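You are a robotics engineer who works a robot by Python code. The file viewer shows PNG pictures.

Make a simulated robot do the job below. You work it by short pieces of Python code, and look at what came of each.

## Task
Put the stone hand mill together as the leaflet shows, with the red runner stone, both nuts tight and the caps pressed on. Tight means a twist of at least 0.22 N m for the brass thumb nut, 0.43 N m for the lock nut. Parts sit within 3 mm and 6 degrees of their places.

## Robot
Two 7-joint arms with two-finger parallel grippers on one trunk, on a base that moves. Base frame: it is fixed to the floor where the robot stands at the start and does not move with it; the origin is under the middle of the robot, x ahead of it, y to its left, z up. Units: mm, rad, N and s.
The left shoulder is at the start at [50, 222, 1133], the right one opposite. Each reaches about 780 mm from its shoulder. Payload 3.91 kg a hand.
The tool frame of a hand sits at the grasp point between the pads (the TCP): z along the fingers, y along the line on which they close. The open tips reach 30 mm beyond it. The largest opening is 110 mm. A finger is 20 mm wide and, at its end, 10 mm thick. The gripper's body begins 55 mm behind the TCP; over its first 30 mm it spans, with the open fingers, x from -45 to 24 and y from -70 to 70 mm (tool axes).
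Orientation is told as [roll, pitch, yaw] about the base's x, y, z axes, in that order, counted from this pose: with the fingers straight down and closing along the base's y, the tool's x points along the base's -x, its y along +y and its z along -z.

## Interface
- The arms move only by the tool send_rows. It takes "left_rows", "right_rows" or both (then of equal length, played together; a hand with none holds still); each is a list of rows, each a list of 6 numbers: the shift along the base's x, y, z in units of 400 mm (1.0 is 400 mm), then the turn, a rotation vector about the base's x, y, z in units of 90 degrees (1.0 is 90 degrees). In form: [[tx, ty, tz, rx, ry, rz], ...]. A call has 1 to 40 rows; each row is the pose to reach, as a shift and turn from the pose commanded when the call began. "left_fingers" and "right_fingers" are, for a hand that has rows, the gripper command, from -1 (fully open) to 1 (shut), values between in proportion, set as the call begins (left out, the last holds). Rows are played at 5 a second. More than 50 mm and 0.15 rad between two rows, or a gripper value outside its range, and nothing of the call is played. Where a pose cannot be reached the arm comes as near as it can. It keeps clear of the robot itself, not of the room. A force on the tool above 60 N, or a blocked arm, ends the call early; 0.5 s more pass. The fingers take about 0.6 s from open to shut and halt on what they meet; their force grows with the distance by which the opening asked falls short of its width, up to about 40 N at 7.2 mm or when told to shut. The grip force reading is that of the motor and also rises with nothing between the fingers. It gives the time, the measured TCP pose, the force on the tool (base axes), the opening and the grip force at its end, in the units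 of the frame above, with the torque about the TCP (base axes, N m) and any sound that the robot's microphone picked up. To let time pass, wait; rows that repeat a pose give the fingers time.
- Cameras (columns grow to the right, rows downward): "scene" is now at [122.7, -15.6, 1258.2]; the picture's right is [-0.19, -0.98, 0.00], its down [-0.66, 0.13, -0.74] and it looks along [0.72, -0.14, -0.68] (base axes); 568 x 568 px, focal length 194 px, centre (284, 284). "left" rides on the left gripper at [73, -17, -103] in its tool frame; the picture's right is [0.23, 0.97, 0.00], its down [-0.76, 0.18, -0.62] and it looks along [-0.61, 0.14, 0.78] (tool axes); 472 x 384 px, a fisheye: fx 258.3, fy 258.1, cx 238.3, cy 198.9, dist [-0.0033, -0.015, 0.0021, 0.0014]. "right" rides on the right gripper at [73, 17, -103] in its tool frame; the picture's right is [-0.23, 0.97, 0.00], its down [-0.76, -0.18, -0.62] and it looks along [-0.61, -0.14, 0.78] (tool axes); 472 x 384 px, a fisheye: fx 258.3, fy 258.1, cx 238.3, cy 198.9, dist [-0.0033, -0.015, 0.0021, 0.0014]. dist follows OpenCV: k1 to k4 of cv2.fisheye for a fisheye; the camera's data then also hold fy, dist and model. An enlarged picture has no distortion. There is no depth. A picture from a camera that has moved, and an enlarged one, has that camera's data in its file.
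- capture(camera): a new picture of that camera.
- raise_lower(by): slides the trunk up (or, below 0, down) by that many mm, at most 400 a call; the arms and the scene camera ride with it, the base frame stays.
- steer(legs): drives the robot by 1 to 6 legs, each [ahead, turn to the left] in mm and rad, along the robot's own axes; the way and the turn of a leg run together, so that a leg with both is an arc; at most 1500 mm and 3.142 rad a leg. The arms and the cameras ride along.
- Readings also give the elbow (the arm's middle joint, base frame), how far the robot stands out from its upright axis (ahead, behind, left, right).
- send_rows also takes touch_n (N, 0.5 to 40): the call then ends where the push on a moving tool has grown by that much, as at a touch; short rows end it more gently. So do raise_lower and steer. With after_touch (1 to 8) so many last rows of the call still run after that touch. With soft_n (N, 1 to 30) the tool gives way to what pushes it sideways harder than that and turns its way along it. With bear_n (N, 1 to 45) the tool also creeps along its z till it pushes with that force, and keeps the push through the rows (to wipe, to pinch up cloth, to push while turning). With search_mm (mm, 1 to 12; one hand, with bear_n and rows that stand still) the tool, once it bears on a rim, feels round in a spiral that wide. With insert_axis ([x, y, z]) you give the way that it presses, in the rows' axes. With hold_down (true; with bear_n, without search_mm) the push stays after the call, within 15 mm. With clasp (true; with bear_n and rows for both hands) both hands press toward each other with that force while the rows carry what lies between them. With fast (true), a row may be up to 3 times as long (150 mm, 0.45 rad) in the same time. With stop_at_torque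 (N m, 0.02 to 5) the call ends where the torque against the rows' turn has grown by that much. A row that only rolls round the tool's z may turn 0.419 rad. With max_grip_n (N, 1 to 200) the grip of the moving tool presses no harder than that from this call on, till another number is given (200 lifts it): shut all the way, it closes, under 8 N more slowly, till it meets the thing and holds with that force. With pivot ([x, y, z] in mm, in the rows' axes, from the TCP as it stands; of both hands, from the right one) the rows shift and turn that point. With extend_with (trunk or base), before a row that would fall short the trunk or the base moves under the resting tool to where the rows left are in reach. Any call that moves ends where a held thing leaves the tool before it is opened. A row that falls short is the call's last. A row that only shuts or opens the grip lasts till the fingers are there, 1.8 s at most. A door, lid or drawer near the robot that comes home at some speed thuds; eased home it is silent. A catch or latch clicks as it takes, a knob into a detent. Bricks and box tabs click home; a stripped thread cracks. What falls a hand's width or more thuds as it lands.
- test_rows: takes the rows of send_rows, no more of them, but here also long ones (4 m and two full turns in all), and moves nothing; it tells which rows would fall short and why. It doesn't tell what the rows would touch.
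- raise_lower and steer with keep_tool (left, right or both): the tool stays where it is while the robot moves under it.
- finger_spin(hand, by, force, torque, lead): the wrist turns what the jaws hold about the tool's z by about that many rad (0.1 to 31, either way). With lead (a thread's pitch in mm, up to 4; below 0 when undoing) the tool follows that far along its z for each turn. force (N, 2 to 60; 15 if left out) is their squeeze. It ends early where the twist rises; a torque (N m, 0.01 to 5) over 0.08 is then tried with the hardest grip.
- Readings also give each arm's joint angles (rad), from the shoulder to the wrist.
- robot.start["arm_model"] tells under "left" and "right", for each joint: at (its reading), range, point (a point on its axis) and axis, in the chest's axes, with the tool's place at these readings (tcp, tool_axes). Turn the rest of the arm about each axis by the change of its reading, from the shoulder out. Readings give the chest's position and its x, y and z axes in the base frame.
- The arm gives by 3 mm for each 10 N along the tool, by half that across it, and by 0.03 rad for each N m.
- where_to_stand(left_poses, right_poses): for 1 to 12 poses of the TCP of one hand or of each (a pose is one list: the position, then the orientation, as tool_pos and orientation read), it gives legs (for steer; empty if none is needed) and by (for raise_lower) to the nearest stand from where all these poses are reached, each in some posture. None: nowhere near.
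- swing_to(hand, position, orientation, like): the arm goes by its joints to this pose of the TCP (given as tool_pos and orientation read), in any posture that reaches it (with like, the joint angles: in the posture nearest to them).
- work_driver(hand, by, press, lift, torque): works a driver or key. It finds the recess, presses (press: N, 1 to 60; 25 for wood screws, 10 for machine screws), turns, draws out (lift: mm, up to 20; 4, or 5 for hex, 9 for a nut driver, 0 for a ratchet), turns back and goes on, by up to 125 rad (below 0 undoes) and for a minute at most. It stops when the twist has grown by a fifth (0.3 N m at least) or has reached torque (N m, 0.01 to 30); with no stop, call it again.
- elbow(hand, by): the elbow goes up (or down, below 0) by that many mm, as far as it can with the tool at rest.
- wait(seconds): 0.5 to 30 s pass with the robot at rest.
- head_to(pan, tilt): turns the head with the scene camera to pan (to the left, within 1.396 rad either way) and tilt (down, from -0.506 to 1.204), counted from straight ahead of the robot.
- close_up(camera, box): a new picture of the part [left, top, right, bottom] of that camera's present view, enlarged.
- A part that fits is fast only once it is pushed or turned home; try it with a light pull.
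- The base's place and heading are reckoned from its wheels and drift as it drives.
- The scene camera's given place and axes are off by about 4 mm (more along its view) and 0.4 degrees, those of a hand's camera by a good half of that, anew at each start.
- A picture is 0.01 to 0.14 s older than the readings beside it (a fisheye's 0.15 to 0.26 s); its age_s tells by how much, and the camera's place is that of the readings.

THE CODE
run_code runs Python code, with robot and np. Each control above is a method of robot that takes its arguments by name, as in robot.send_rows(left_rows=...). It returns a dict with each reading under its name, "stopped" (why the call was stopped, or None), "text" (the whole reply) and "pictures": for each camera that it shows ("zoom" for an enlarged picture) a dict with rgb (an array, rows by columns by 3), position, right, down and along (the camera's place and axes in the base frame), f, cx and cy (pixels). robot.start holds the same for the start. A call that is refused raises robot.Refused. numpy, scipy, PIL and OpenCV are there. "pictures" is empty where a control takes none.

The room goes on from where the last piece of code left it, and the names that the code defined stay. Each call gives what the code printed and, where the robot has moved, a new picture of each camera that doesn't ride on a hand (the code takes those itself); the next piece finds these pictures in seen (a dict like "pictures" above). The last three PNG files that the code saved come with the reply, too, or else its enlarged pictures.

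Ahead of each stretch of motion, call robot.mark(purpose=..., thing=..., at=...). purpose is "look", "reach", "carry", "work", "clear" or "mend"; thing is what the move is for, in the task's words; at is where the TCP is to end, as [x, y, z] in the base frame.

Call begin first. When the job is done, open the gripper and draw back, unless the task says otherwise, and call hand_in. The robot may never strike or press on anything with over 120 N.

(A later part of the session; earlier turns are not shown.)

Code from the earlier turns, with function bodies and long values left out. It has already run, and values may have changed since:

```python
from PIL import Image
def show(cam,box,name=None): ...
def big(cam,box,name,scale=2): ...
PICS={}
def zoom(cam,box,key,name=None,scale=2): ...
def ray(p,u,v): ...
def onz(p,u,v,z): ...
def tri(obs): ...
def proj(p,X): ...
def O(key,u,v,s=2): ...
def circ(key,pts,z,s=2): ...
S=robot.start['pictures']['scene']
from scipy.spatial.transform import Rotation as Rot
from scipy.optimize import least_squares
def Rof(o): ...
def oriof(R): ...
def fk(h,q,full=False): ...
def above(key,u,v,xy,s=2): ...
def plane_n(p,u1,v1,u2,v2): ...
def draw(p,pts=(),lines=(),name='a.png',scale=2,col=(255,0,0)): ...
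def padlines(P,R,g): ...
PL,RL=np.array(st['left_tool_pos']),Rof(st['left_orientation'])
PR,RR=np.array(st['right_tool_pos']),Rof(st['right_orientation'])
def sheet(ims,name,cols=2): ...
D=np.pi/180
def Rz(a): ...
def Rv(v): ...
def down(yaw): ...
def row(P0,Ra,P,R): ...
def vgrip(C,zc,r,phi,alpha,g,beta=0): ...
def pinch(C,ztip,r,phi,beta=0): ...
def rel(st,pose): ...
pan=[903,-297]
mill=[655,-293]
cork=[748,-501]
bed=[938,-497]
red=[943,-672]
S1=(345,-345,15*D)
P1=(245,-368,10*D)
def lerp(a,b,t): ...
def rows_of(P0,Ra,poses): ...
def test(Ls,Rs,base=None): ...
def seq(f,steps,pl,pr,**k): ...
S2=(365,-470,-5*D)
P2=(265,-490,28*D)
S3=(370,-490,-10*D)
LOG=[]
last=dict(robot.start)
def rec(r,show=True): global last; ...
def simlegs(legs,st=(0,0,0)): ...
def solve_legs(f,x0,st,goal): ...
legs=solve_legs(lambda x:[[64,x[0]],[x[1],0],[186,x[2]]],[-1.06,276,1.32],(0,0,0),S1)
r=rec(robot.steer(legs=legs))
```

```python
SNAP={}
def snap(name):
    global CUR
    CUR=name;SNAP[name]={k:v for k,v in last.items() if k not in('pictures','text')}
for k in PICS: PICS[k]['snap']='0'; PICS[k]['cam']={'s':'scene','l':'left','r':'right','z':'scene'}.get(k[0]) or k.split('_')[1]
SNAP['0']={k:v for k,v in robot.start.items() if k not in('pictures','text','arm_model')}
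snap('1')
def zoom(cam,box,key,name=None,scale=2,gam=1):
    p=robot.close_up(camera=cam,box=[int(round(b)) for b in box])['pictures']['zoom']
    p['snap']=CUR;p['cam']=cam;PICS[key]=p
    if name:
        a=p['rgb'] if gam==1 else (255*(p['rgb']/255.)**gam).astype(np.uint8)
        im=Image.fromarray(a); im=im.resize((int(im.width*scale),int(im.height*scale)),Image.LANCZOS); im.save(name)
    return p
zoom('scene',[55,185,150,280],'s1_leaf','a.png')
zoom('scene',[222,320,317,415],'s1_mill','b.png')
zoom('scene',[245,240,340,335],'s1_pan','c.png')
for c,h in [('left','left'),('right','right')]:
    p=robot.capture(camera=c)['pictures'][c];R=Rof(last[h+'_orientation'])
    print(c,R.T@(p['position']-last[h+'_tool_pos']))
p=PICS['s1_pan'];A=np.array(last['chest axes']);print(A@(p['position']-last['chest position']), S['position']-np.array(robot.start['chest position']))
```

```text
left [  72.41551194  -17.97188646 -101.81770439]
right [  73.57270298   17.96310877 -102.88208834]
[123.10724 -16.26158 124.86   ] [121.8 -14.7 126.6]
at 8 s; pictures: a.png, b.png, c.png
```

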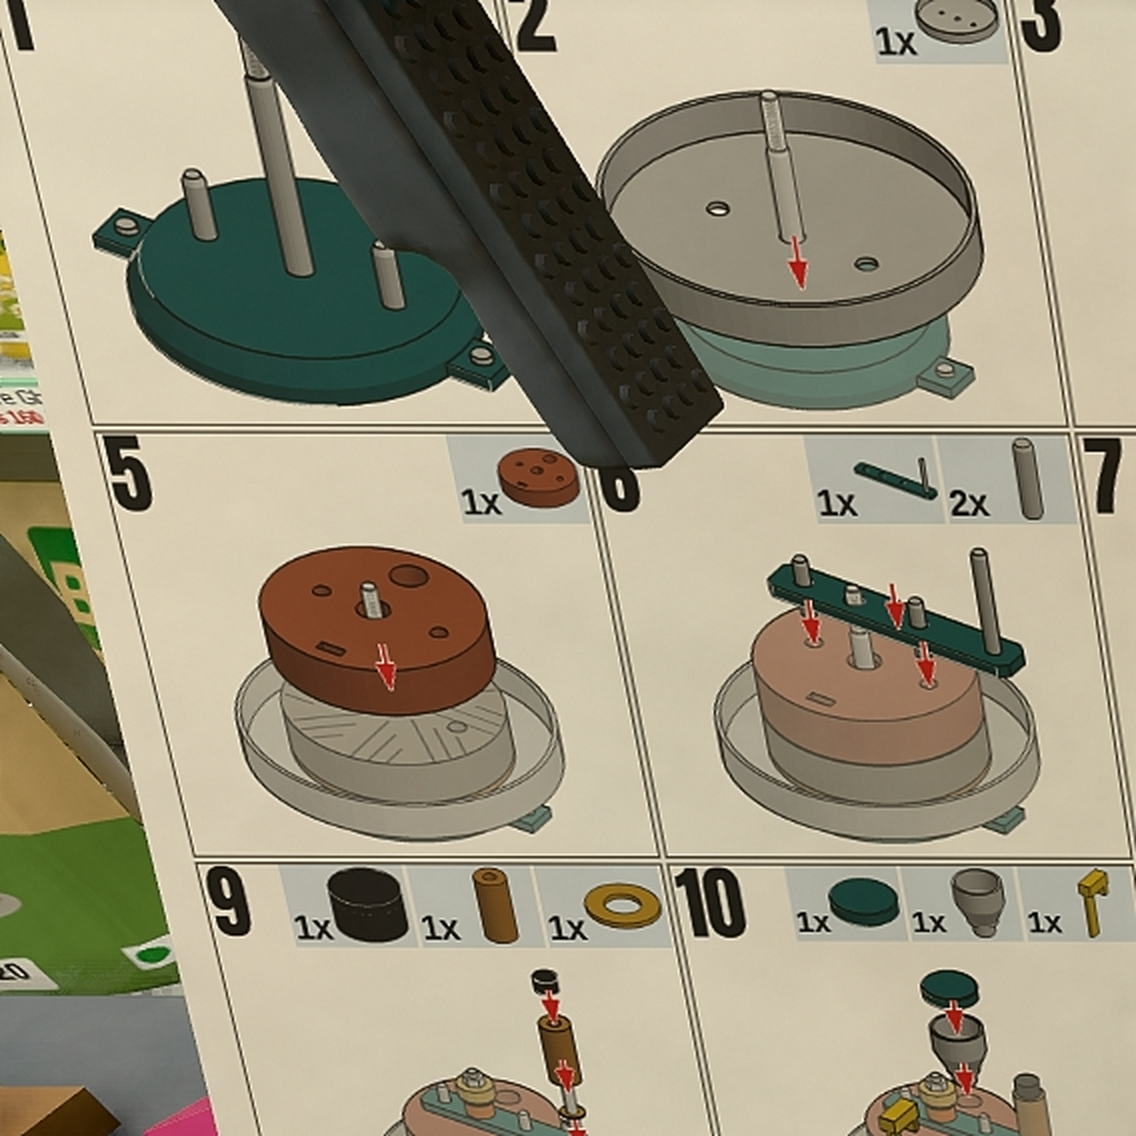

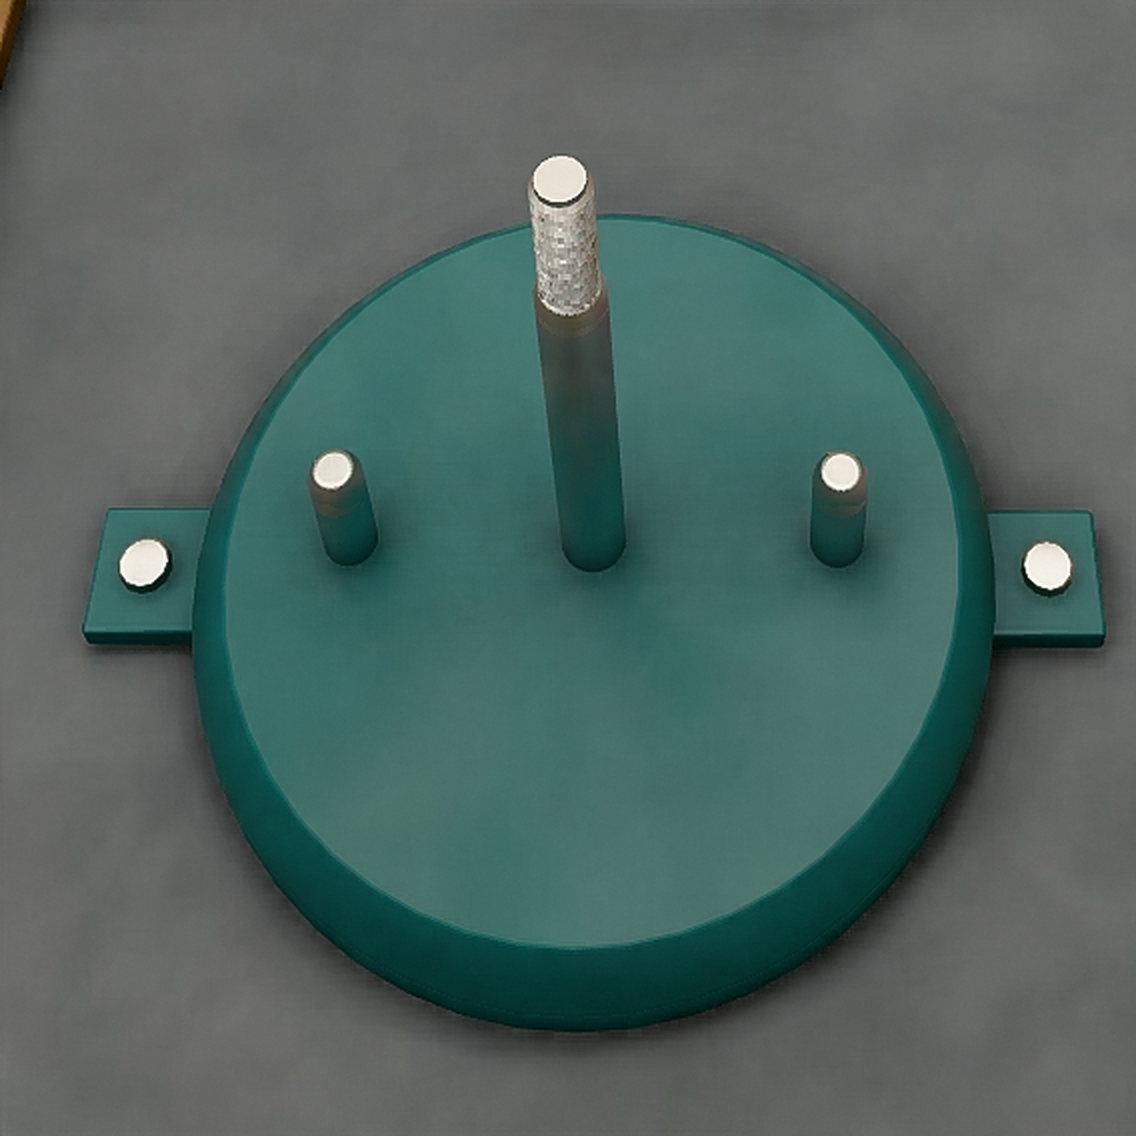

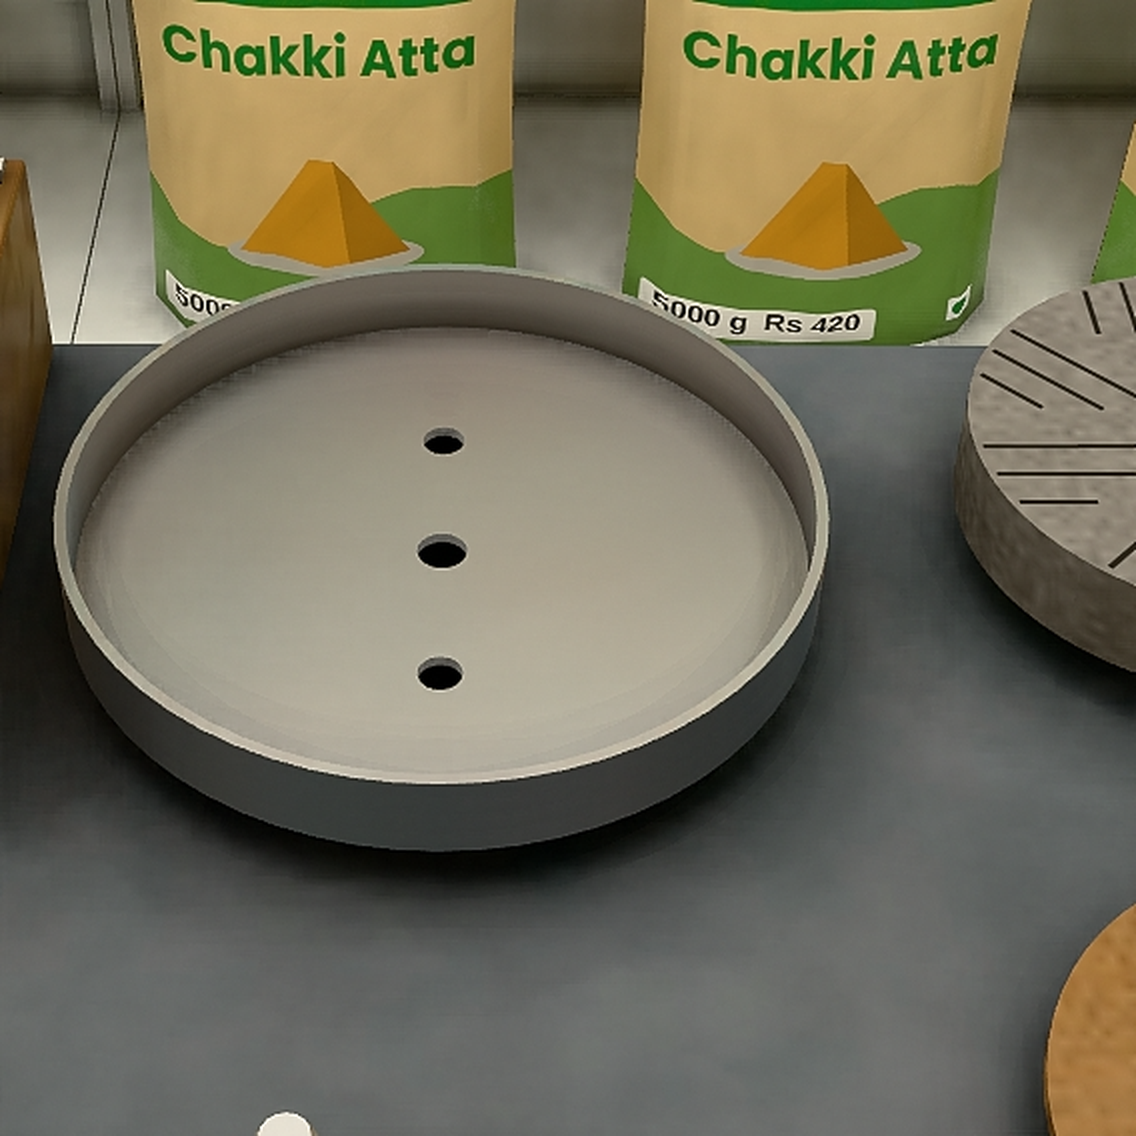

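```python
zoom('scene',[320,255,435,370],'s1_discs','a.png')
for c in ['left','right']:
    p=robot.capture(camera=c)['pictures'][c];p['snap']=CUR;p['cam']=c;PICS[c[0]+'1']=p
    Image.fromarray(p['rgb']).resize((944,768),Image.LANCZOS).save(c+'.png')
```

```text
at 8 s; pictures: a.png, left.png, right.png
```

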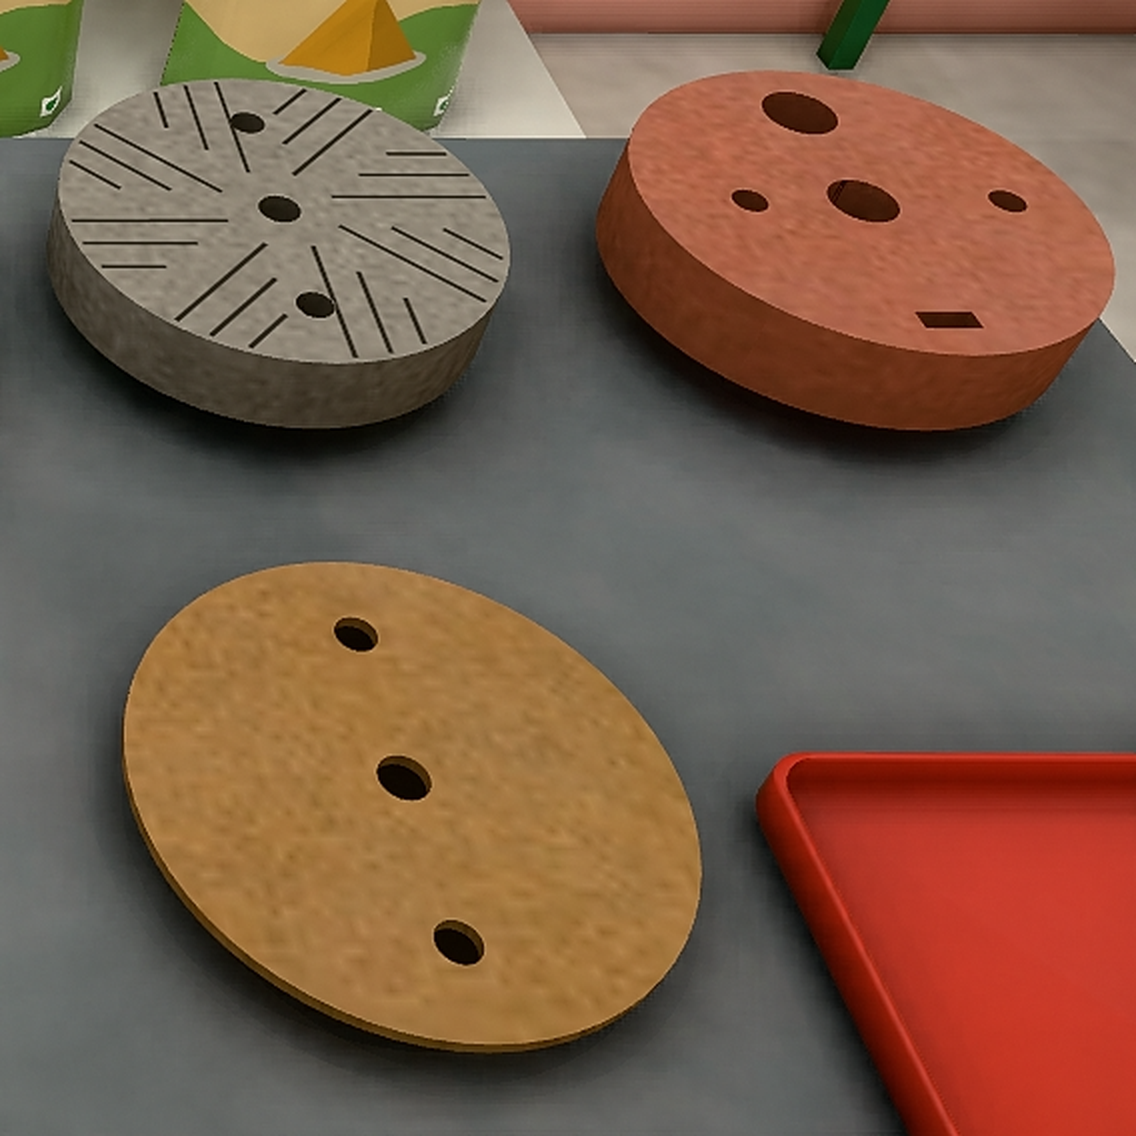

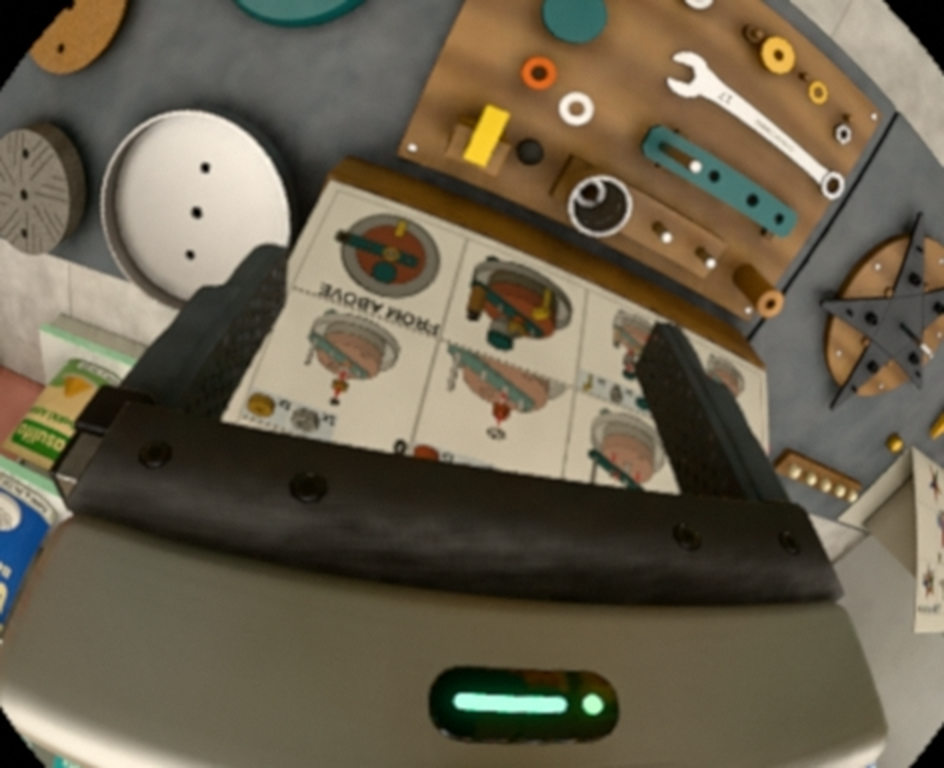

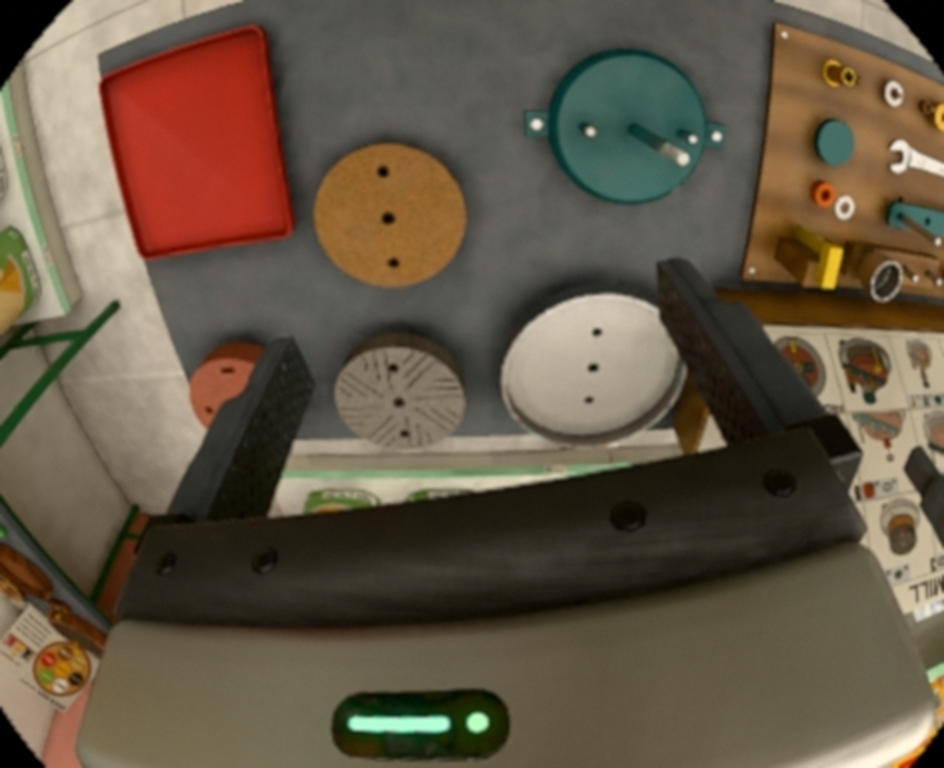

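```python
from scipy.ndimage import map_coordinates, gaussian_filter
def projN(p,X):
    d=np.atleast_2d(X)-p['position'];c=np.c_[d@p['right'],d@p['down'],d@p['along']]
    return np.c_[p['cx']+p['f']*c[:,0]/c[:,2],p['cy']+p['f']*c[:,1]/c[:,2]]
def backN(p,uv,C,n):
    d=np.outer((uv[:,0]-p['cx'])/p['f'],p['right'])+np.outer((uv[:,1]-p['cy'])/p['f'],p['down'])+p['along']
    return p['position']+d*(((C-p['position'])@n)/(d@n))[:,None]
def basis(n):
    a=np.array([1.,0,0]);a=a-n*(a@n);a/=np.linalg.norm(a);return a,np.cross(n,a)
def fitcirc(p,C,r,w=(6,3,2),arc=None,n=np.array([0,0,1.]),pol=0,fixr=False,N=90):
    """edge fit of a circle in the plane through C; pixel coordinates are continuous (pixel centre at +0.5)"""
    if 'g' not in p: p['g']=gaussian_filter(np.sqrt(p['rgb'].astype(np.float32)),(0.7,0.7,0))
    g=p['g'];C=np.array(C,float);a,b=basis(n);H,W=g.shape[:2]
    th=np.linspace(0,2*np.pi,N,endpoint=False)
    if arc is not None:
        # arcs in degrees, counted from the direction toward the camera, anticlockwise from above
        d=p['position']-C;t0=np.arctan2(d@b,d@a);th=np.concatenate([t0+np.linspace(x*D,y*D,max(8,int((y-x)/360*N*1.5))) for x,y in arc])
    for ww in w:
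        U=np.outer(np.cos(th),a)+np.outer(np.sin(th),b);T=np.outer(-np.sin(th),a)+np.outer(np.cos(th),b)
        uv=projN(p,C+r*U);t=projN(p,C+r*U+0.01*T)-uv;nn=np.c_[t[:,1],-t[:,0]];nn/=np.linalg.norm(nn,axis=1)[:,None]
        nn*=np.sign(((projN(p,C+(r+.01)*U)-uv)*nn).sum(1))[:,None]
        s=np.arange(-ww-.5,ww+.51,0.25);Q=uv[:,None]+nn[:,None]*s[None,:,None]
        ok=(Q[...,0].min(1)>1)&(Q[...,0].max(1)<W-1)&(Q[...,1].min(1)>1)&(Q[...,1].max(1)<H-1)
        V=np.stack([map_coordinates(g[...,c],[Q[...,1]-.5,Q[...,0]-.5],order=1,mode='nearest') for c in range(3)],-1)
        G=V[:,4:]-V[:,:-4];M=np.linalg.norm(G,axis=-1) if pol==0 else np.maximum(pol*G.sum(-1),0)
        k=M.argmax(1);mx=M.max(1);sm=s[2:-2]
        wt=np.maximum(M-0.7*mx[:,None],0)*(np.abs(sm[None]-sm[k][:,None])<1.3);off=(wt*sm).sum(1)/(wt.sum(1)+1e-9)
        ok&=mx>0.25*np.median(mx[ok]) if ok.any() else ok
        E=(uv+nn*off[:,None])[ok];X=backN(p,E,C,n)-C;xy=np.c_[X@a,X@b]
        sc=np.abs(((projN(p,C+(r+1)*U)-uv)*nn).sum(1))[ok]
        f=lambda x:(np.hypot(xy[:,0]-x[0],xy[:,1]-x[1])-(r if fixr else x[2]))*sc
        so=least_squares(f,[0,0,r],loss='cauchy',f_scale=0.4 if ww<4 else 1.);res=f(so.x)
        C=C+so.x[0]*a+so.x[1]*b;r=r if fixr else so.x[2]
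    p.setdefault('fits',[]).append((C.copy(),r,n))
    return dict(C=C,r=r,uv=projN(p,C)[0],inl=float((np.abs(res)<0.7).mean()),med=float(np.median(np.abs(res))))
def ring(C,r,n=np.array([0,0,1.]),N=73):
    a,b=basis(n);t=np.linspace(0,2*np.pi,N);return np.array(C)+r*(np.outer(np.cos(t),a)+np.outer(np.sin(t),b))
def viewfits(keys,name='a.png',size=568,cols=2,gam=0.8):
    ims=[]
    for k in keys:
        p=PICS[k];q=dict(p);q['rgb']=(255*(p['rgb']/255.)**gam).astype(np.uint8)
        ims.append(draw(q,lines=[ring(*f) for f in p.get('fits',[])],name=None,scale=size/p['rgb'].shape[1]))
    sheet(ims,name,cols)
OBS=[]   # (landmark, picture key, u, v, sigma px)
def ob(lm,key,u,v,s=2,sig=0.6):
    global OBS
    OBS=[o for o in OBS if not(o[0]==lm and o[1]==key)];OBS.append((lm,key,u/s,v/s,sig))
def obc(lm,key,u,v,z,r,s=2,sig=0.35,**k):
    p=PICS[key];f=fitcirc(p,onz(p,u/s,v/s,z),r,**k);ob(lm,key,*f['uv'],s=1,sig=sig)
    print(lm,key,f['C'].round(1),'d',round(2*f['r'],1),'inl',round(f['inl'],2),'moved px',(f['uv']-[u/s,v/s]).round(1));return f
for k in['0','1']:
  for c in['left','right']:
    p=[q for q in PICS.values() if q['snap']==k and q['cam']==c][0];R=Rof(SNAP[k][c+'_orientation']);print(k,c,(R.T@np.c_[p['right'],p['down'],p['along']]).T.round(4).tolist())
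zoom('right',[250,15,370,115],'r1_mill');zoom('right',[240,135,350,230],'r1_pan');zoom('right',[150,65,240,150],'r1_cork');zoom('right',[90,155,240,230],'r1_bed')
zoom('left',[45,50,155,160],'l1_pan');zoom('left',[190,0,330,125],'l1_b1')
ims=[Image.fromarray(PICS[k]['rgb']) for k in['r1_mill','r1_pan','r1_cork','r1_bed','l1_pan','l1_b1']];print([i.size for i in ims]);sheet(ims,'a.png',3)
zoom('scene',[95,300,230,440],'s1_b1','b.png')
```

```text
0 left [[0.2266, 0.974, 0.0011], [-0.7614, 0.1778, -0.6235], [-0.6075, 0.1403, 0.7819]]
0 right [[-0.2268, 0.974, -0.0014], [-0.7609, -0.178, -0.6239], [-0.608, -0.1404, 0.7814]]
1 left [[0.2273, 0.9738, -0.0011], [-0.7625, 0.1774, -0.6221], [-0.6057, 0.1422, 0.7829]]
1 right [[-0.2264, 0.9741, -0.0001], [-0.7614, -0.1771, -0.6238], [-0.6076, -0.1411, 0.7816]]
[(472, 472), (472, 472), (472, 472), (472, 472), (472, 472), (472, 472)]
at 8 s; pictures: a.png, b.png
```

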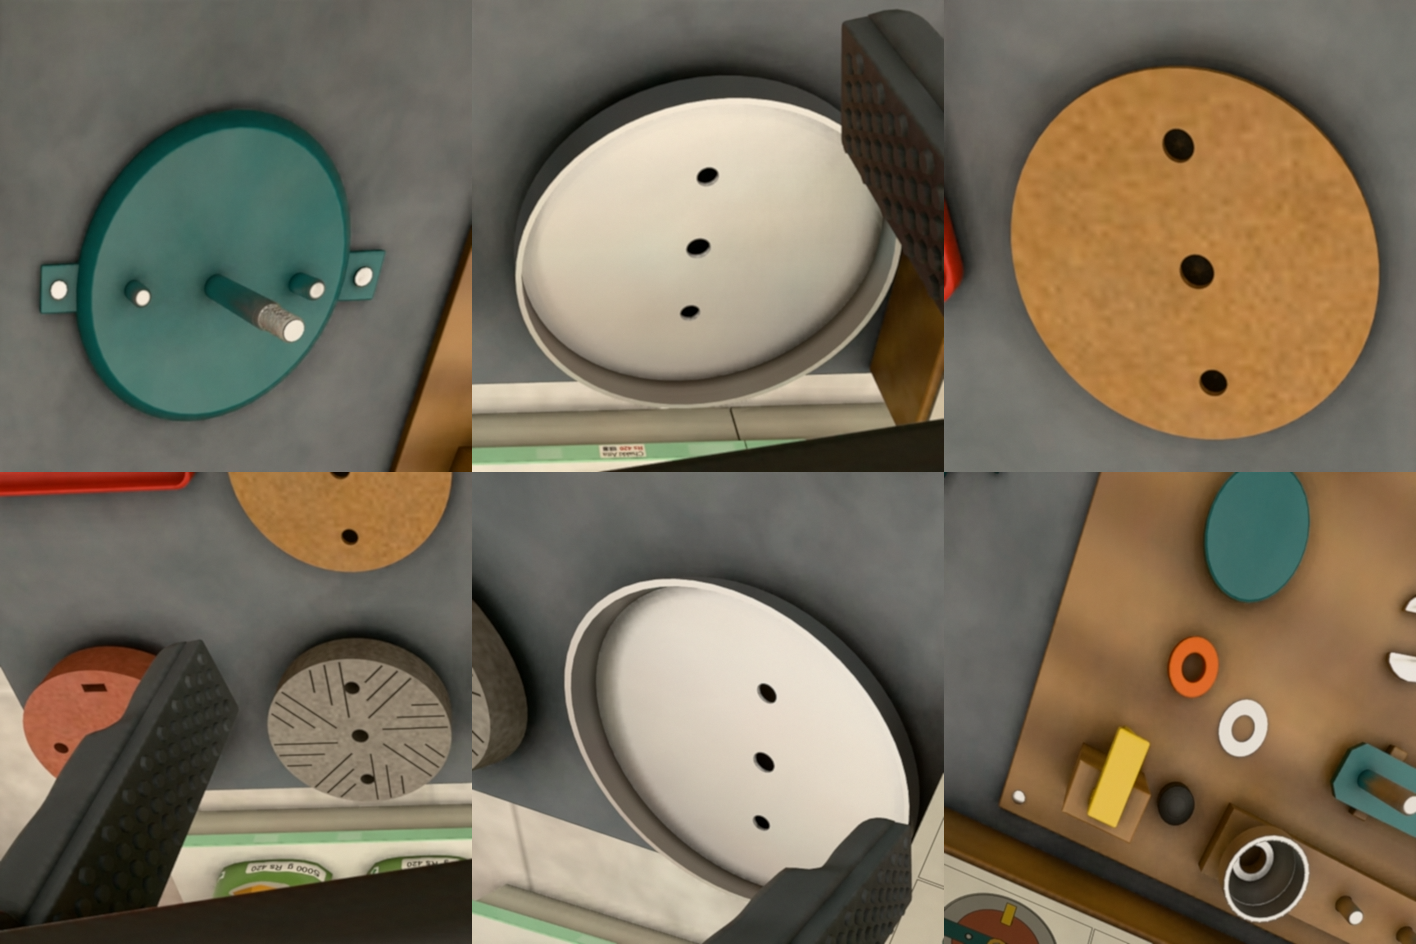

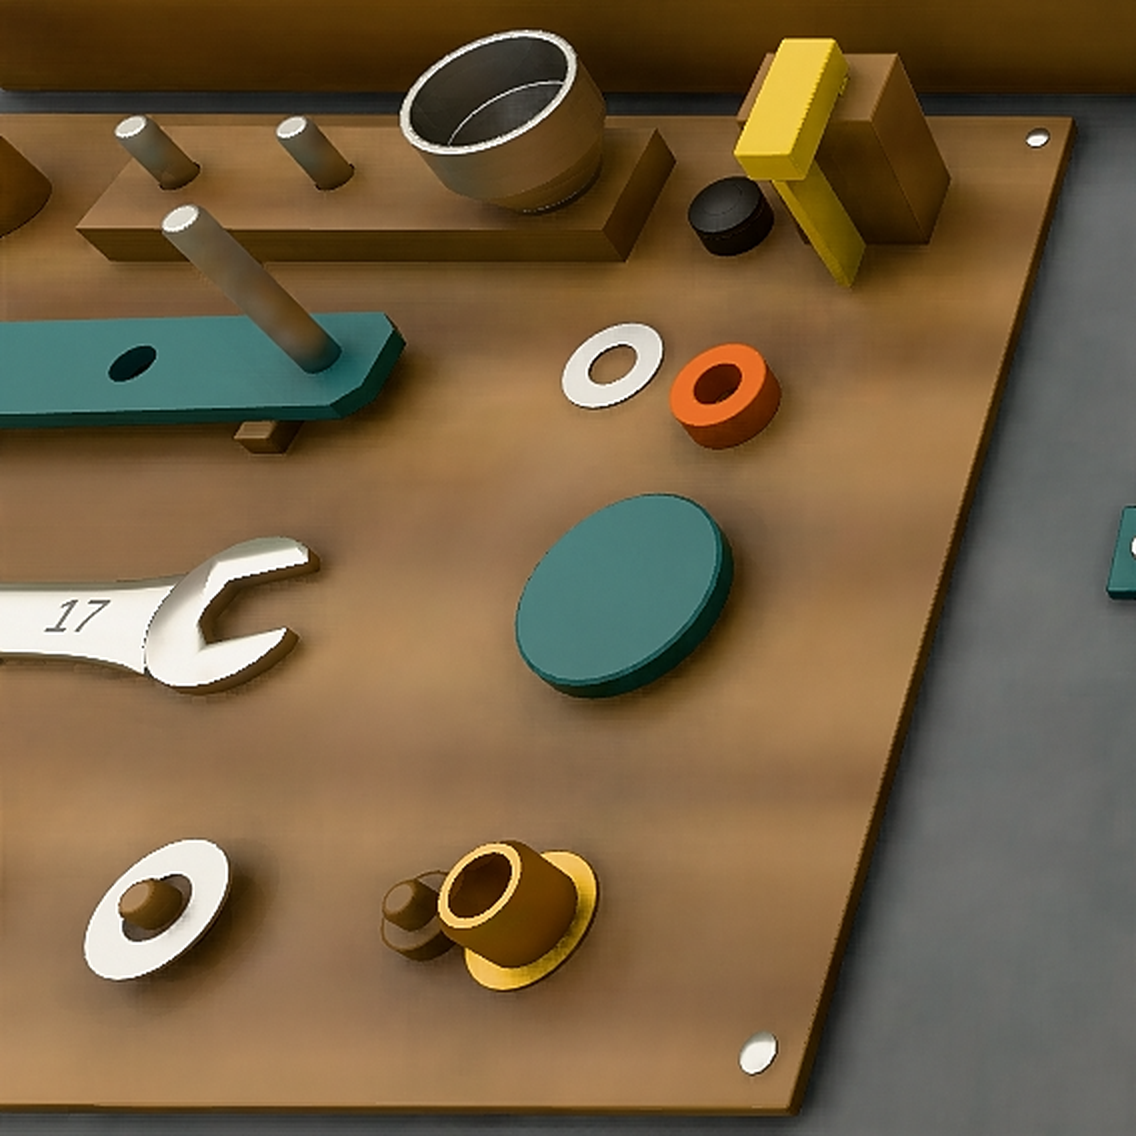

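```python
OBS=[]
# stand 0
for lm,key,u,v,z,r in [('pinL','s0_c',458,722,869,3.3),('pinL','l0_c',539,401,869,3.3),('pinL','r0_a',735,541,869,3.3),
 ('pinR','s0_c',810,669,869,3.3),('pinR','l0_c',289,367,869,3.3),('pinR','r0_a',512,588,869,3.3),
 ('sp','l0_c',166,498,962,4)]:
    ob(lm,key,u,v)
for lm,L in {'lugL':[('s0_c',282,875),('l0_c',706,379),('r0_a',833,451),('l0_a',54,565),('s1_mill',144,562)],'lugR':[('s0_c',925,771),('l0_c',268,319),('r0_a',430,539),('s1_mill',1047,566)],
 'rivBR':[('s0_b',1082,950),('l0_a',151,212),('r0_b',95,355),('s1_b1',758,1052)],'rivTR':[('s0_b',787,299),('s1_b1',1037,137)],'rivTL':[('s0_a',257,348),('l0_b',537,818)],
 'pin1':[('s0_a',632,211),('l0_b',281,804),('s1_b1',131,127)],'pin2':[('s0_a',849,182),('l0_b',139,789),('s1_b1',291,128)],'post':[('s0_a',977,148),('s1_b1',180,218)],
 'pinL':[('s1_mill',333,470)],'pinR':[('s1_mill',840,471)],'sp':[('s1_mill',560,179)],
 'panN':[('s0_c',380,367),('s1_pan',440,673)],'panC':[('s0_c',327,297),('s1_pan',442,551)],'panF':[('s0_c',277,233),('s1_pan',444,441)],
 'corkN':[('s0_d',651,889),('r0_a',169,677),('s1_discs',459,943)],'corkC':[('s0_d',554,802),('l0_c',17,457),('s1_discs',404,778)],'corkF':[('s0_d',464,723),('l0_c',92,543),('s1_discs',356,634)],
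 'bedN':[('s0_d',327,482),('l0_c',168,737),('s1_discs',315,305)],'bedC':[('s0_d',254,421),('l0_c',227,797),('s1_discs',279,209)],'bedF':[('s0_d',186,365),('l0_c',278,853),('s1_discs',247,122)],
 'redC':[('s0_d',768,350),('s1_discs',864,201)],'redL':[('s0_d',671,361),('s1_discs',750,201)],'redR':[('s0_d',889,337),('s1_discs',1007,201)],'redFeed':[('s0_d',683,296),('s1_discs',800,113)],'redSlot':[('s0_d',876,419),('s1_discs',949,320)],
 'hole1':[('s0_a',410,511),('l0_b',454,626)],'hole2':[('s0_a',578,483),('l0_b',350,615)],'hole3':[('s0_a',789,447),('l0_b',216,602),('s1_b1',133,363)],'handle':[('s0_a',297,201),('l0_b',473,855)],
 'thumb':[('s0_a',829,855),('l0_b',221,219)],'bwash':[('s0_a',521,966),('l0_b',435,229)],'nut':[('s0_a',279,926),('l0_b',572,312)],
 'bush':[('s0_b',761,823),('l0_a',357,372),('r0_b',326,422),('s1_b1',480,885)],'wash1':[('s0_b',364,960),('l0_a',679,398),('s1_b1',157,909)],
 'orange':[('s0_b',620,510),('r0_b',379,687),('s1_b1',718,383)],'wash2':[('s0_b',442,546),('r0_b',494,664),('s1_b1',612,364)]}.items():
    for key,u,v in L: ob(lm,key,u,v)
for lm,key,u,v in [('lugR','r1_mill',59,290),('lugL','r1_mill',364,276),('pinR','r1_mill',142,297),('pinL','r1_mill',316,290),('sp','r1_mill',292,329),
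 ('panN','r1_pan',707-472,175),('panC','r1_pan',698-472,247),('panF','r1_pan',690-472,312),('corkN','r1_cork',1178-944,145),('corkC','r1_cork',1197-944,271),('corkF','r1_cork',1213-944,382),
 ('bedN','r1_bed',352,688-472),('bedC','r1_bed',360,736-472),('bedF','r1_bed',367,779-472),('redSlot','r1_bed',94,687-472),('redR','r1_bed',61,748-472),
 ('panN','l1_pan',767-472,693-472),('panC','l1_pan',764-472,762-472),('panF','l1_pan',762-472,822-472),
 ('orange','l1_b1',1193-944,667-472),('wash2','l1_b1',1243-944,728-472),('rivTR','l1_b1',1019-944,796-472),('pin2','l1_b1',1356-944,916-472),('post','l1_b1',1411-944,804-472)]:
    ob(lm,key,u,v,s=1,sig=0.8)
# tool-fixed marks: name '@hand:kind'
for lm,key,u,v,s in [('@left:c+-','tip_left_90',400,186,1.2),('@left:c--','tip_left_90',404,357,1.2),('@left:c++','tip_left_300',184,144,1.2),('@left:c-+','tip_left_300',105,295,1.2),
 ('@right:c+-','tip_right_100',345,153,1.2),('@right:c--','tip_right_100',428,300,1.2),('@right:c++','tip_right_310',120,174,1.2),('@right:c-+','tip_right_310',118,334,1.2),
 ('@left:c++','tip_scene_90',275,485,1),('@left:c-+','tip_scene_90',364,410,1),('@left:c+-','tip_scene_165',282,470,1),('@right:c++','tip_scene_315',358,478,1),('@right:c+-','tip_scene_410',320,492,1),('@right:c--','tip_scene_410',158,389,1)]:
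    ob(lm,key,u,v,s=s,sig=2.5)
for i,(u,v) in enumerate([(752,480),(638,484),(350,492),(227,495)]): ob('@left:s%d'%i,'s0_fl',u,v,sig=0.7)
for i,(u,v) in enumerate([(155,454),(308,487),(686,537),(790,541)]): ob('@left:s%d'%i,'l1',u,v,sig=1.0)
for i,(u,v) in enumerate([(167,563),(264,560),(628,516),(779,483)]): ob('@right:s%d'%i,'r1',u,v,sig=1.0)
ob('@right:s3','s0_back',897,186,sig=1);ob('@right:s2','s0_back',1101,184,sig=1);ob('@right:s1','s0_fr',668,33,sig=1);ob('@right:s0','s0_fr',873,29,sig=1)
def orth(M):
    U,_,V=np.linalg.svd(M);return U@V
MNT={'left':(np.array([73,-17.5,-102.7]),orth(np.array([[0.2267,0.974,0],[-0.7614,0.1774,-0.6232],[-0.6072,0.1412,0.7819]]).T)),
     'right':(np.array([73,17.5,-102.7]),orth(np.array([[-0.2267,0.974,0],[-0.7614,-0.1774,-0.6232],[-0.6072,-0.1412,0.7819]]).T))}
def camR(p): return orth(np.c_[p['right'],p['down'],p['along']])
STAND={'0':'0','1':'1'}
def snappics(k,c): return [q for q in PICS.values() if q.get('snap')==k and q.get('cam')==c]
def toolprior(k,h):
    s=SNAP[k];P=np.array(s[h+'_tool_pos']);R=Rof(s[h+'_orientation']);q=snappics(k,h)
    if q:
        R2=camR(q[0])@MNT[h][1].T;R=orth(R+R2);P=(P+q[0]['position']-R@MNT[h][0])/2
    return P,R
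from scipy.sparse import lil_matrix
SOL={}
def ba(ref,verbose=True,snaps=None):
    obs=[o for o in OBS if snaps is None or PICS[o[1]]['snap'] in snaps]
    V={};pri={}
    def var(n,x0,mu=None,sg=None):
        if n not in V: V[n]=np.array(SOL.get(n,x0),float) if not n.startswith(('T:','L:')) or SOL.get('ref')==ref else np.array(x0,float); pri[n]=(np.array(x0 if mu is None else mu,float),None if sg is None else np.array(sg,float))
        return n
    var('M:scene',np.zeros(6),sg=[4,4,6,.007,.007,.007]);var('M:left',np.zeros(6),sg=[2,2,3,.004,.004,.004]);var('M:right',np.zeros(6),sg=[2,2,3,.004,.004,.004])
    var('corner',[10,.7,30],sg=[.4,.4,.4])
    for i,y in enumerate([-50,-30,30,50]): var('s%d'%i,[18,y,-62],sg=[10,10,10])
    TP={};items=[]
    for lm,key,u,v,sg in obs:
        p=PICS[key];k=p['snap'];c=p['cam'];dep=['M:'+c,var('P:%s:%s'%(k,c),np.zeros(6),sg=[.55]*3+[.0008]*3 if c!='scene' else [.7]*3+[.0007]*3)]
        for h in ([c] if c!='scene' else [])+([lm[1:].split(':')[0]] if lm[0]=='@' else []):
            if (k,h) not in TP: TP[k,h]=toolprior(k,h)
        if lm[0]=='@':
            h,kind=lm[1:].split(':');dep+=[var('P:%s:%s'%(k,h),np.zeros(6),sg=[.55]*3+[.0008]*3),'corner' if kind[0]=='c' else kind]
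        else:
            if STAND[k]!=ref: dep.append(var('T:'+STAND[k],np.zeros(3),sg=[30,30,.05]))
            if 'L:'+lm not in V:
                oo=[(PICS[o[1]],o[2],o[3]) for o in obs if o[0]==lm]
                X=tri(oo)[0] if len(oo)>1 else onz(*oo[0],860)
                if not 700<X[2]<1200: X=onz(*oo[0],860)
                var('L:'+lm,X,sg=[200,200,200])
            dep.append('L:'+lm)
        o_,d_=ray(p,u,v);dc=camR(p).T@d_
        items.append((lm,key,k,c,dc,sg/p['f']*(1 if p.get('model') else dc[2]**1.5),dep,p))
    names=list(V);off={};n=0
    for a in names: off[a]=slice(n,n+len(V[a]));n+=len(V[a])
    SC={k:(snappics(k,'scene')[0]['position'],camR(snappics(k,'scene')[0])) for k in set(i[2] for i in items) if snappics(k,'scene')}
    def res(x):
        g=lambda a:x[off[a]];cache={};out=[]
        def tool(k,h):
            if (k,h,0) not in cache: e=g('P:%s:%s'%(k,h));cache[k,h,0]=(TP[k,h][0]+e[:3],Rv(e[3:])@TP[k,h][1])
            return cache[k,h,0]
        def cam(k,c):
            if (k,c) not in cache:
                m=g('M:'+c)
                if c=='scene': e=g('P:%s:scene'%k);P,R=SC[k][0]+e[:3],Rv(e[3:])@SC[k][1]
                else: Pt,Rt=tool(k,c);P,R=Pt+Rt@MNT[c][0],Rt@MNT[c][1]
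                cache[k,c]=(P+R@m[:3],R@Rv(m[3:]))
            return cache[k,c]
        for lm,key,k,c,dc,sg,dep,p in items:
            P,R=cam(k,c)
            if lm[0]=='@':
                h,kind=lm[1:].split(':');Pt,Rt=tool(k,h)
                if kind[0]=='c': a=g('corner');X=np.array([a[0]*(1 if kind[1]=='+' else -1),(SNAP[k][h+'_opening']/2+a[1])*(1 if kind[2]=='+' else -1),a[2]])
                else: X=g(kind)
                X=Pt+Rt@X
            else:
                X=g('L:'+lm)
                if STAND[k]!=ref:
                    t=g('T:'+STAND[k]);c0=np.array([650,-290,0.]);X=Rz(t[2])@(X-c0)+c0+[t[0],t[1],0]
            d=R.T@(X-P);d=d/np.linalg.norm(d);out+=list((d-dc)/sg)
        for a in names:
            if pri[a][1] is not None: out+=list((g(a)-pri[a][0])/pri[a][1])
        return np.array(out)
    x0=np.concatenate([V[a] for a in names]);m=len(res(x0));J=lil_matrix((m,n),dtype=int);i=0
    for it in items:
        for a in it[6]: J[i:i+3,off[a]]=1
        i+=3
    for a in names:
        if pri[a][1] is not None: J[i:i+len(V[a]),off[a]]=1;i+=len(V[a])
    from scipy.optimize._numdiff import approx_derivative, group_columns
    grp=group_columns(J);x=x0
    for itn in range(8):
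        r=res(x);Jm=approx_derivative(res,x,method='2-point',abs_step=1e-6,sparsity=(J,grp)).toarray();w=np.ones(m)
        if itn>1:
            e=np.linalg.norm(r[:3*len(items)].reshape(-1,3),axis=1);w[:3*len(items)]=np.repeat(1/np.sqrt(1+(e/2.5)**2),3)
        Jw=Jm*w[:,None];Hs=Jw.T@Jw;x=x-np.linalg.solve(Hs,Jw.T@(r*w))
    cov=np.linalg.inv(Hs);r=res(x);e=np.linalg.norm(r[:3*len(items)].reshape(-1,3),axis=1)
    for a in [a for a in SOL if a.startswith(('T:','L:'))]: del SOL[a]
    for a in names: SOL[a]=x[off[a]].copy();SD[a]=np.sqrt(np.diag(cov)[off[a]])
    SOL['ref']=ref
    print('rms',np.sqrt((e**2).mean()).round(2),'bad',[(items[i][0],items[i][1],round(e[i],1)) for i in np.where(e>3)[0]])
    if verbose:
        for a in names:
            if a[0] in 'MTcs': print(a,SOL[a].round(4),SD[a].round(4))
SD={}
def LM(n): return SOL['L:'+n].copy()
def plm(ns=None):
    for a in SOL:
        if a.startswith('L:') and (ns is None or a[2:] in ns): print(a[2:],SOL[a].round(1),SD[a].round(1))
np.set_printoptions(suppress=True,linewidth=170)
ba('1');plm()
```

```text
rms 0.65 bad [('@left:c++', 'tip_scene_90', np.float64(3.4))]
M:scene [ 3.5291  0.5789 -4.4862 -0.0021  0.0006 -0.0025] [0.7175 0.7571 0.8028 0.0015 0.0014 0.0012]
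M:left [ 1.4158  1.944   0.7913 -0.0002 -0.001   0.0058] [0.2695 0.3572 0.4881 0.0017 0.0015 0.0011]
M:right [ 0.1524 -1.8358 -0.9987  0.0024  0.0018 -0.0004] [0.2696 0.3517 0.5087 0.0015 0.0014 0.0012]
corner [ 9.6064  0.8451 30.0272] [0.0964 0.1467 0.3877]
s0 [ 23.1393 -45.9357 -64.0545] [0.287  0.2566 0.4595]
s1 [ 23.1846 -25.1796 -63.9812] [0.2738 0.2252 0.4554]
s2 [ 23.0499  25.2728 -64.0192] [0.2726 0.2109 0.4521]
s3 [ 23.0076  46.004  -64.0396] [0.2838 0.2314 0.453 ]
T:0 [-7.9811 -4.67    0.0008] [1.0402 0.9296 0.0008]
pinL [ 659.2 -244.5  865.8] [0.6 0.6 1.1]
pinR [ 665.  -334.1  866.1] [0.7 0.6 1.2]
sp [ 662.4 -289.3  957.7] [0.6 0.5 1. ]
lugL [ 656.5 -204.6  828.9] [0.7 0.6 1.2]
lugR [ 667.4 -373.9  829.5] [0.7 0.6 1.3]
rivBR [ 537.8 -147.4  828.7] [0.7 0.7 1.1]
rivTR [ 791.6 -130.7  828.8] [0.9 0.7 1.3]
rivTL [766.7 232.8 828.8] [2.  1.6 1.9]
pin1 [744.7 131.6 870.9] [0.9 1.1 1.2]
pin2 [747.8  81.7 871.1] [0.8 1.  1.1]
post [686.1  44.5 915.2] [0.7 0.9 1. ]
panN [ 872.8 -295.5  839.1] [1.  0.6 1.4]
panC [ 917.7 -292.6  839.2] [1.1 0.6 1.4]
panF [ 962.6 -289.7  839. ] [1.2 0.7 1.5]
corkN [ 711.3 -506.3  840.7] [0.8 0.8 1.4]
corkC [ 756.  -503.2  841.1] [0.8 0.8 1.4]
corkF [ 801.  -500.4  840.9] [0.9 0.8 1.5]
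bedN [ 906.5 -503.4  864.6] [1.2 0.9 1.5]
bedC [ 951.5 -500.5  864.4] [1.4 1.  1.6]
bedF [ 996.6 -497.7  864.4] [1.5 1.  1.6]
redC [ 963.  -684.9  869.1] [2.3 2.  2. ]
redL [ 960.2 -648.5  869.3] [2.2 1.8 2. ]
redR [ 966.6 -731.   868.6] [2. 2. 2.]
redFeed [1008.6 -681.6  869.2] [2.5 2.1 2.1]
redSlot [ 907.7 -687.9  869.4] [1.6 1.7 1.9]
hole1 [672.  179.2 845.9] [1.4 1.3 1.5]
hole2 [675.2 143.6 846.1] [1.3 1.2 1.5]
hole3 [680.8  98.1 845.4] [0.8 1.1 1.2]
handle [739.6 201.3 885.6] [1.7 1.4 1.6]
thumb [551.3  85.3 842.5] [1.  1.  1.2]
bwash [544.9 146.3 829.4] [1.1 1.2 1.3]
nut [558.4 191.5 835.5] [1.1 1.3 1.3]
bush [558.9 -83.7 856.2] [0.7 0.8 1. ]
wash1 [552.9  -1.3 838. ] [0.8 0.9 1.1]
orange [688.4 -71.9 841.7] [0.7 0.8 1.2]
wash2 [698.8 -29.5 829.2] [0.8 0.8 1.2]
at 8 s; pictures: none, as the robot has not moved
```

```python
def campose(k,c):
    m=SOL['M:'+c];e=SOL.get('P:%s:%s'%(k,c),np.zeros(6))
    if c=='scene': q=snappics(k,c)[0];P,R=q['position']+e[:3],Rv(e[3:])@camR(q)
    else: Pt,Rt=toolest(k,c);P,R=Pt+Rt@MNT[c][0],Rt@MNT[c][1]
    P,R=P+R@m[:3],R@Rv(m[3:])
    if STAND[k]!=SOL['ref']:
        t=SOL.get('T:'+STAND[k],np.zeros(3));c0=np.array([650,-290,0.]);Q=Rz(-t[2]);P=Q@(P-c0-[t[0],t[1],0])+c0;R=Q@R
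    return P,R
def toolest(k,h):
    P,R=toolprior(k,h);e=SOL.get('P:%s:%s'%(k,h),np.zeros(6));return P+e[:3],Rv(e[3:])@R
def cal(key):
    p=PICS[key];P,R=campose(p['snap'],p['cam']);q={k:v for k,v in p.items() if k!='fits'};q.update(position=P,right=R[:,0],down=R[:,1],along=R[:,2]);PICS['c_'+key]=q;q['snap']=None;return q
def fc(q,C,r,lab='',**k):
    f=fitcirc(q,C,r,**k);print(lab,f['C'].round(1),'d',round(2*f['r'],1),'inl',round(f['inl'],2));return f
def hgt(q,u,v,xy,r,s=2):
    # height at which the ray meets the upright cylinder (near side)
    o,d=ray(q,u/s,v/s);a=d[:2]@d[:2];w=o[:2]-xy[:2];b=2*w@d[:2];c=w@w-r*r;t=(-b-np.sqrt(b*b-4*a*c))/(2*a);return round(float((o+t*d)[2]),1)
q=cal('s1_discs');fc(q,LM('corkC'),70,'cork',arc=[(80,280)]);fc(q,LM('bedC'),70,'bed');fc(q,LM('redC'),70,'red')
for n,r in [('corkC',6.5),('corkN',6),('bedC',6.5),('bedN',6),('redC',11),('redL',5.5),('redFeed',12)]: fc(q,LM(n),r,n,w=(3,2))
print('bottoms',hgt(q,490,1052,LM('corkC'),70),hgt(q,310,428,LM('bedC'),70),hgt(q,925,430,LM('redC'),70))
q=cal('s1_pan')
for n,r in [('panC',6.5),('panN',6)]: fc(q,LM(n),r,n,w=(3,2),arc=[(-100,100)])
pc=LM('panC')
for r in (100,101,102): print(r,'rim top',hgt(q,440,784,pc,r),'bottom',hgt(q,440,851,pc,r), onz(q,54/2,520/2,hgt(q,440,784,pc,r)).round(1), onz(q,829/2,520/2,hgt(q,440,784,pc,r)).round(1), onz(q,445/2,264/2,hgt(q,440,784,pc,r)).round(1))
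q=cal('s1_mill');sp=LM('sp')
fc(q,sp,4,'sp top',w=(3,2));fc(q,LM('pinL'),3.3,'pin top',w=(3,2))
for z in (838,839,840): fc(q,[sp[0],sp[1],z],67,'base top',arc=[(-100,100)])
print('foot',hgt(q,594,572,sp,6),'shoulder',hgt(q,572,316,sp,5),hgt(q,572,335,sp,6))
print('widths',[np.linalg.norm(onz(q,a/2,v/2,z)-onz(q,b/2,v/2,z)).round(1) for a,b,v,z in [(528,594,200,954),(535,610,315,924),(561,626,540,839),(812,868,490,860)]])
viewfits(['c_s1_discs','c_s1_mill'])
```

```text
cork [ 756.  -503.3  841.1] d 139.6 inl 1.0
bed [ 951.3 -500.7  864.4] d 139.8 inl 0.89
red [ 962.9 -684.6  869.1] d 139.6 inl 0.98
corkC [ 756.  -503.3  841.1] d 13.1 inl 1.0
corkN [ 711.5 -506.4  840.7] d 11.3 inl 1.0
bedC [ 951.3 -500.6  864.4] d 13.0 inl 1.0
bedN [ 906.3 -503.5  864.6] d 11.3 inl 0.88
redC [ 963.  -684.7  869.1] d 20.9 inl 1.0
redL [ 960.3 -648.6  869.3] d 10.7 inl 1.0
redFeed [1008.6 -681.5  869.2] d 23.3 inl 1.0
bottoms 837.9 836.7 837.5
panC [ 917.4 -292.7  839.2] d 12.4 inl 0.91
panN [ 872.5 -295.7  839.1] d 10.6 inl 0.95
100 rim top 860.3 bottom 836.5 [ 899.7 -194.6  860.3] [ 913.8 -392.4  860.3] [1016.8 -286.   860.3]
101 rim top 861.5 bottom 837.7 [ 898.4 -195.   861.5] [ 912.5 -392.3  861.5] [1015.1 -286.1  861.5]
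102 rim top 862.6 bottom 838.9 [ 897.2 -195.4  862.6] [ 911.2 -392.1  862.6] [1013.6 -286.3  862.6]
sp top [ 662.6 -289.2  957.7] d 7.9 inl 1.0
pin top [ 659.  -244.6  865.8] d 6.7 inl 1.0
base top [ 662.  -289.4  838. ] d 134.8 inl 1.0
base top [ 661.6 -289.5  839. ] d 134.5 inl 1.0
base top [ 661.1 -289.6  840. ] d 134.2 inl 1.0
foot 838.1 shoulder 926.9 922.9
widths [np.float64(10.0), np.float64(11.9), np.float64(12.0), np.float64(10.0)]
at 8 s; pictures: a.png
```

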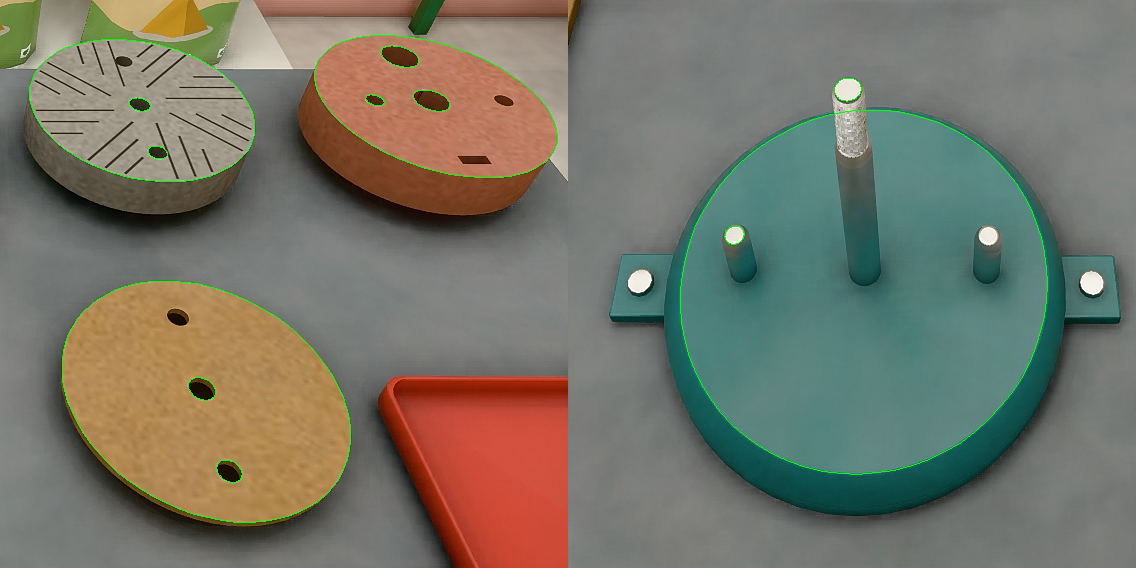

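```python
def boxlines(P,R,lo,hi):
    c=lambda i,j,k:P+R@np.array([(lo,hi)[i][0],(lo,hi)[j][1],(lo,hi)[k][2]],float)
    return [[c(0,0,k),c(1,0,k),c(1,1,k),c(0,1,k),c(0,0,k)] for k in(0,1)]+[[c(i,j,0),c(i,j,1)] for i in(0,1) for j in(0,1)]
zoom('scene',[0,0,200,200],'s1_lh');q=cal('s1_lh');P,R=toolest('1','left');Pc,Rc=campose('1','left')
q['rgb']=(255*(q['rgb']/255.)**0.55).astype(np.uint8)
draw(q,pts=[Pc],lines=boxlines(P,R,[-24,-60,-115],[24,60,-55])+boxlines(Pc,Rc,[-20,-20,-25],[20,20,0]),name='a.png')
```

```text
at 8 s; pictures: a.png
```

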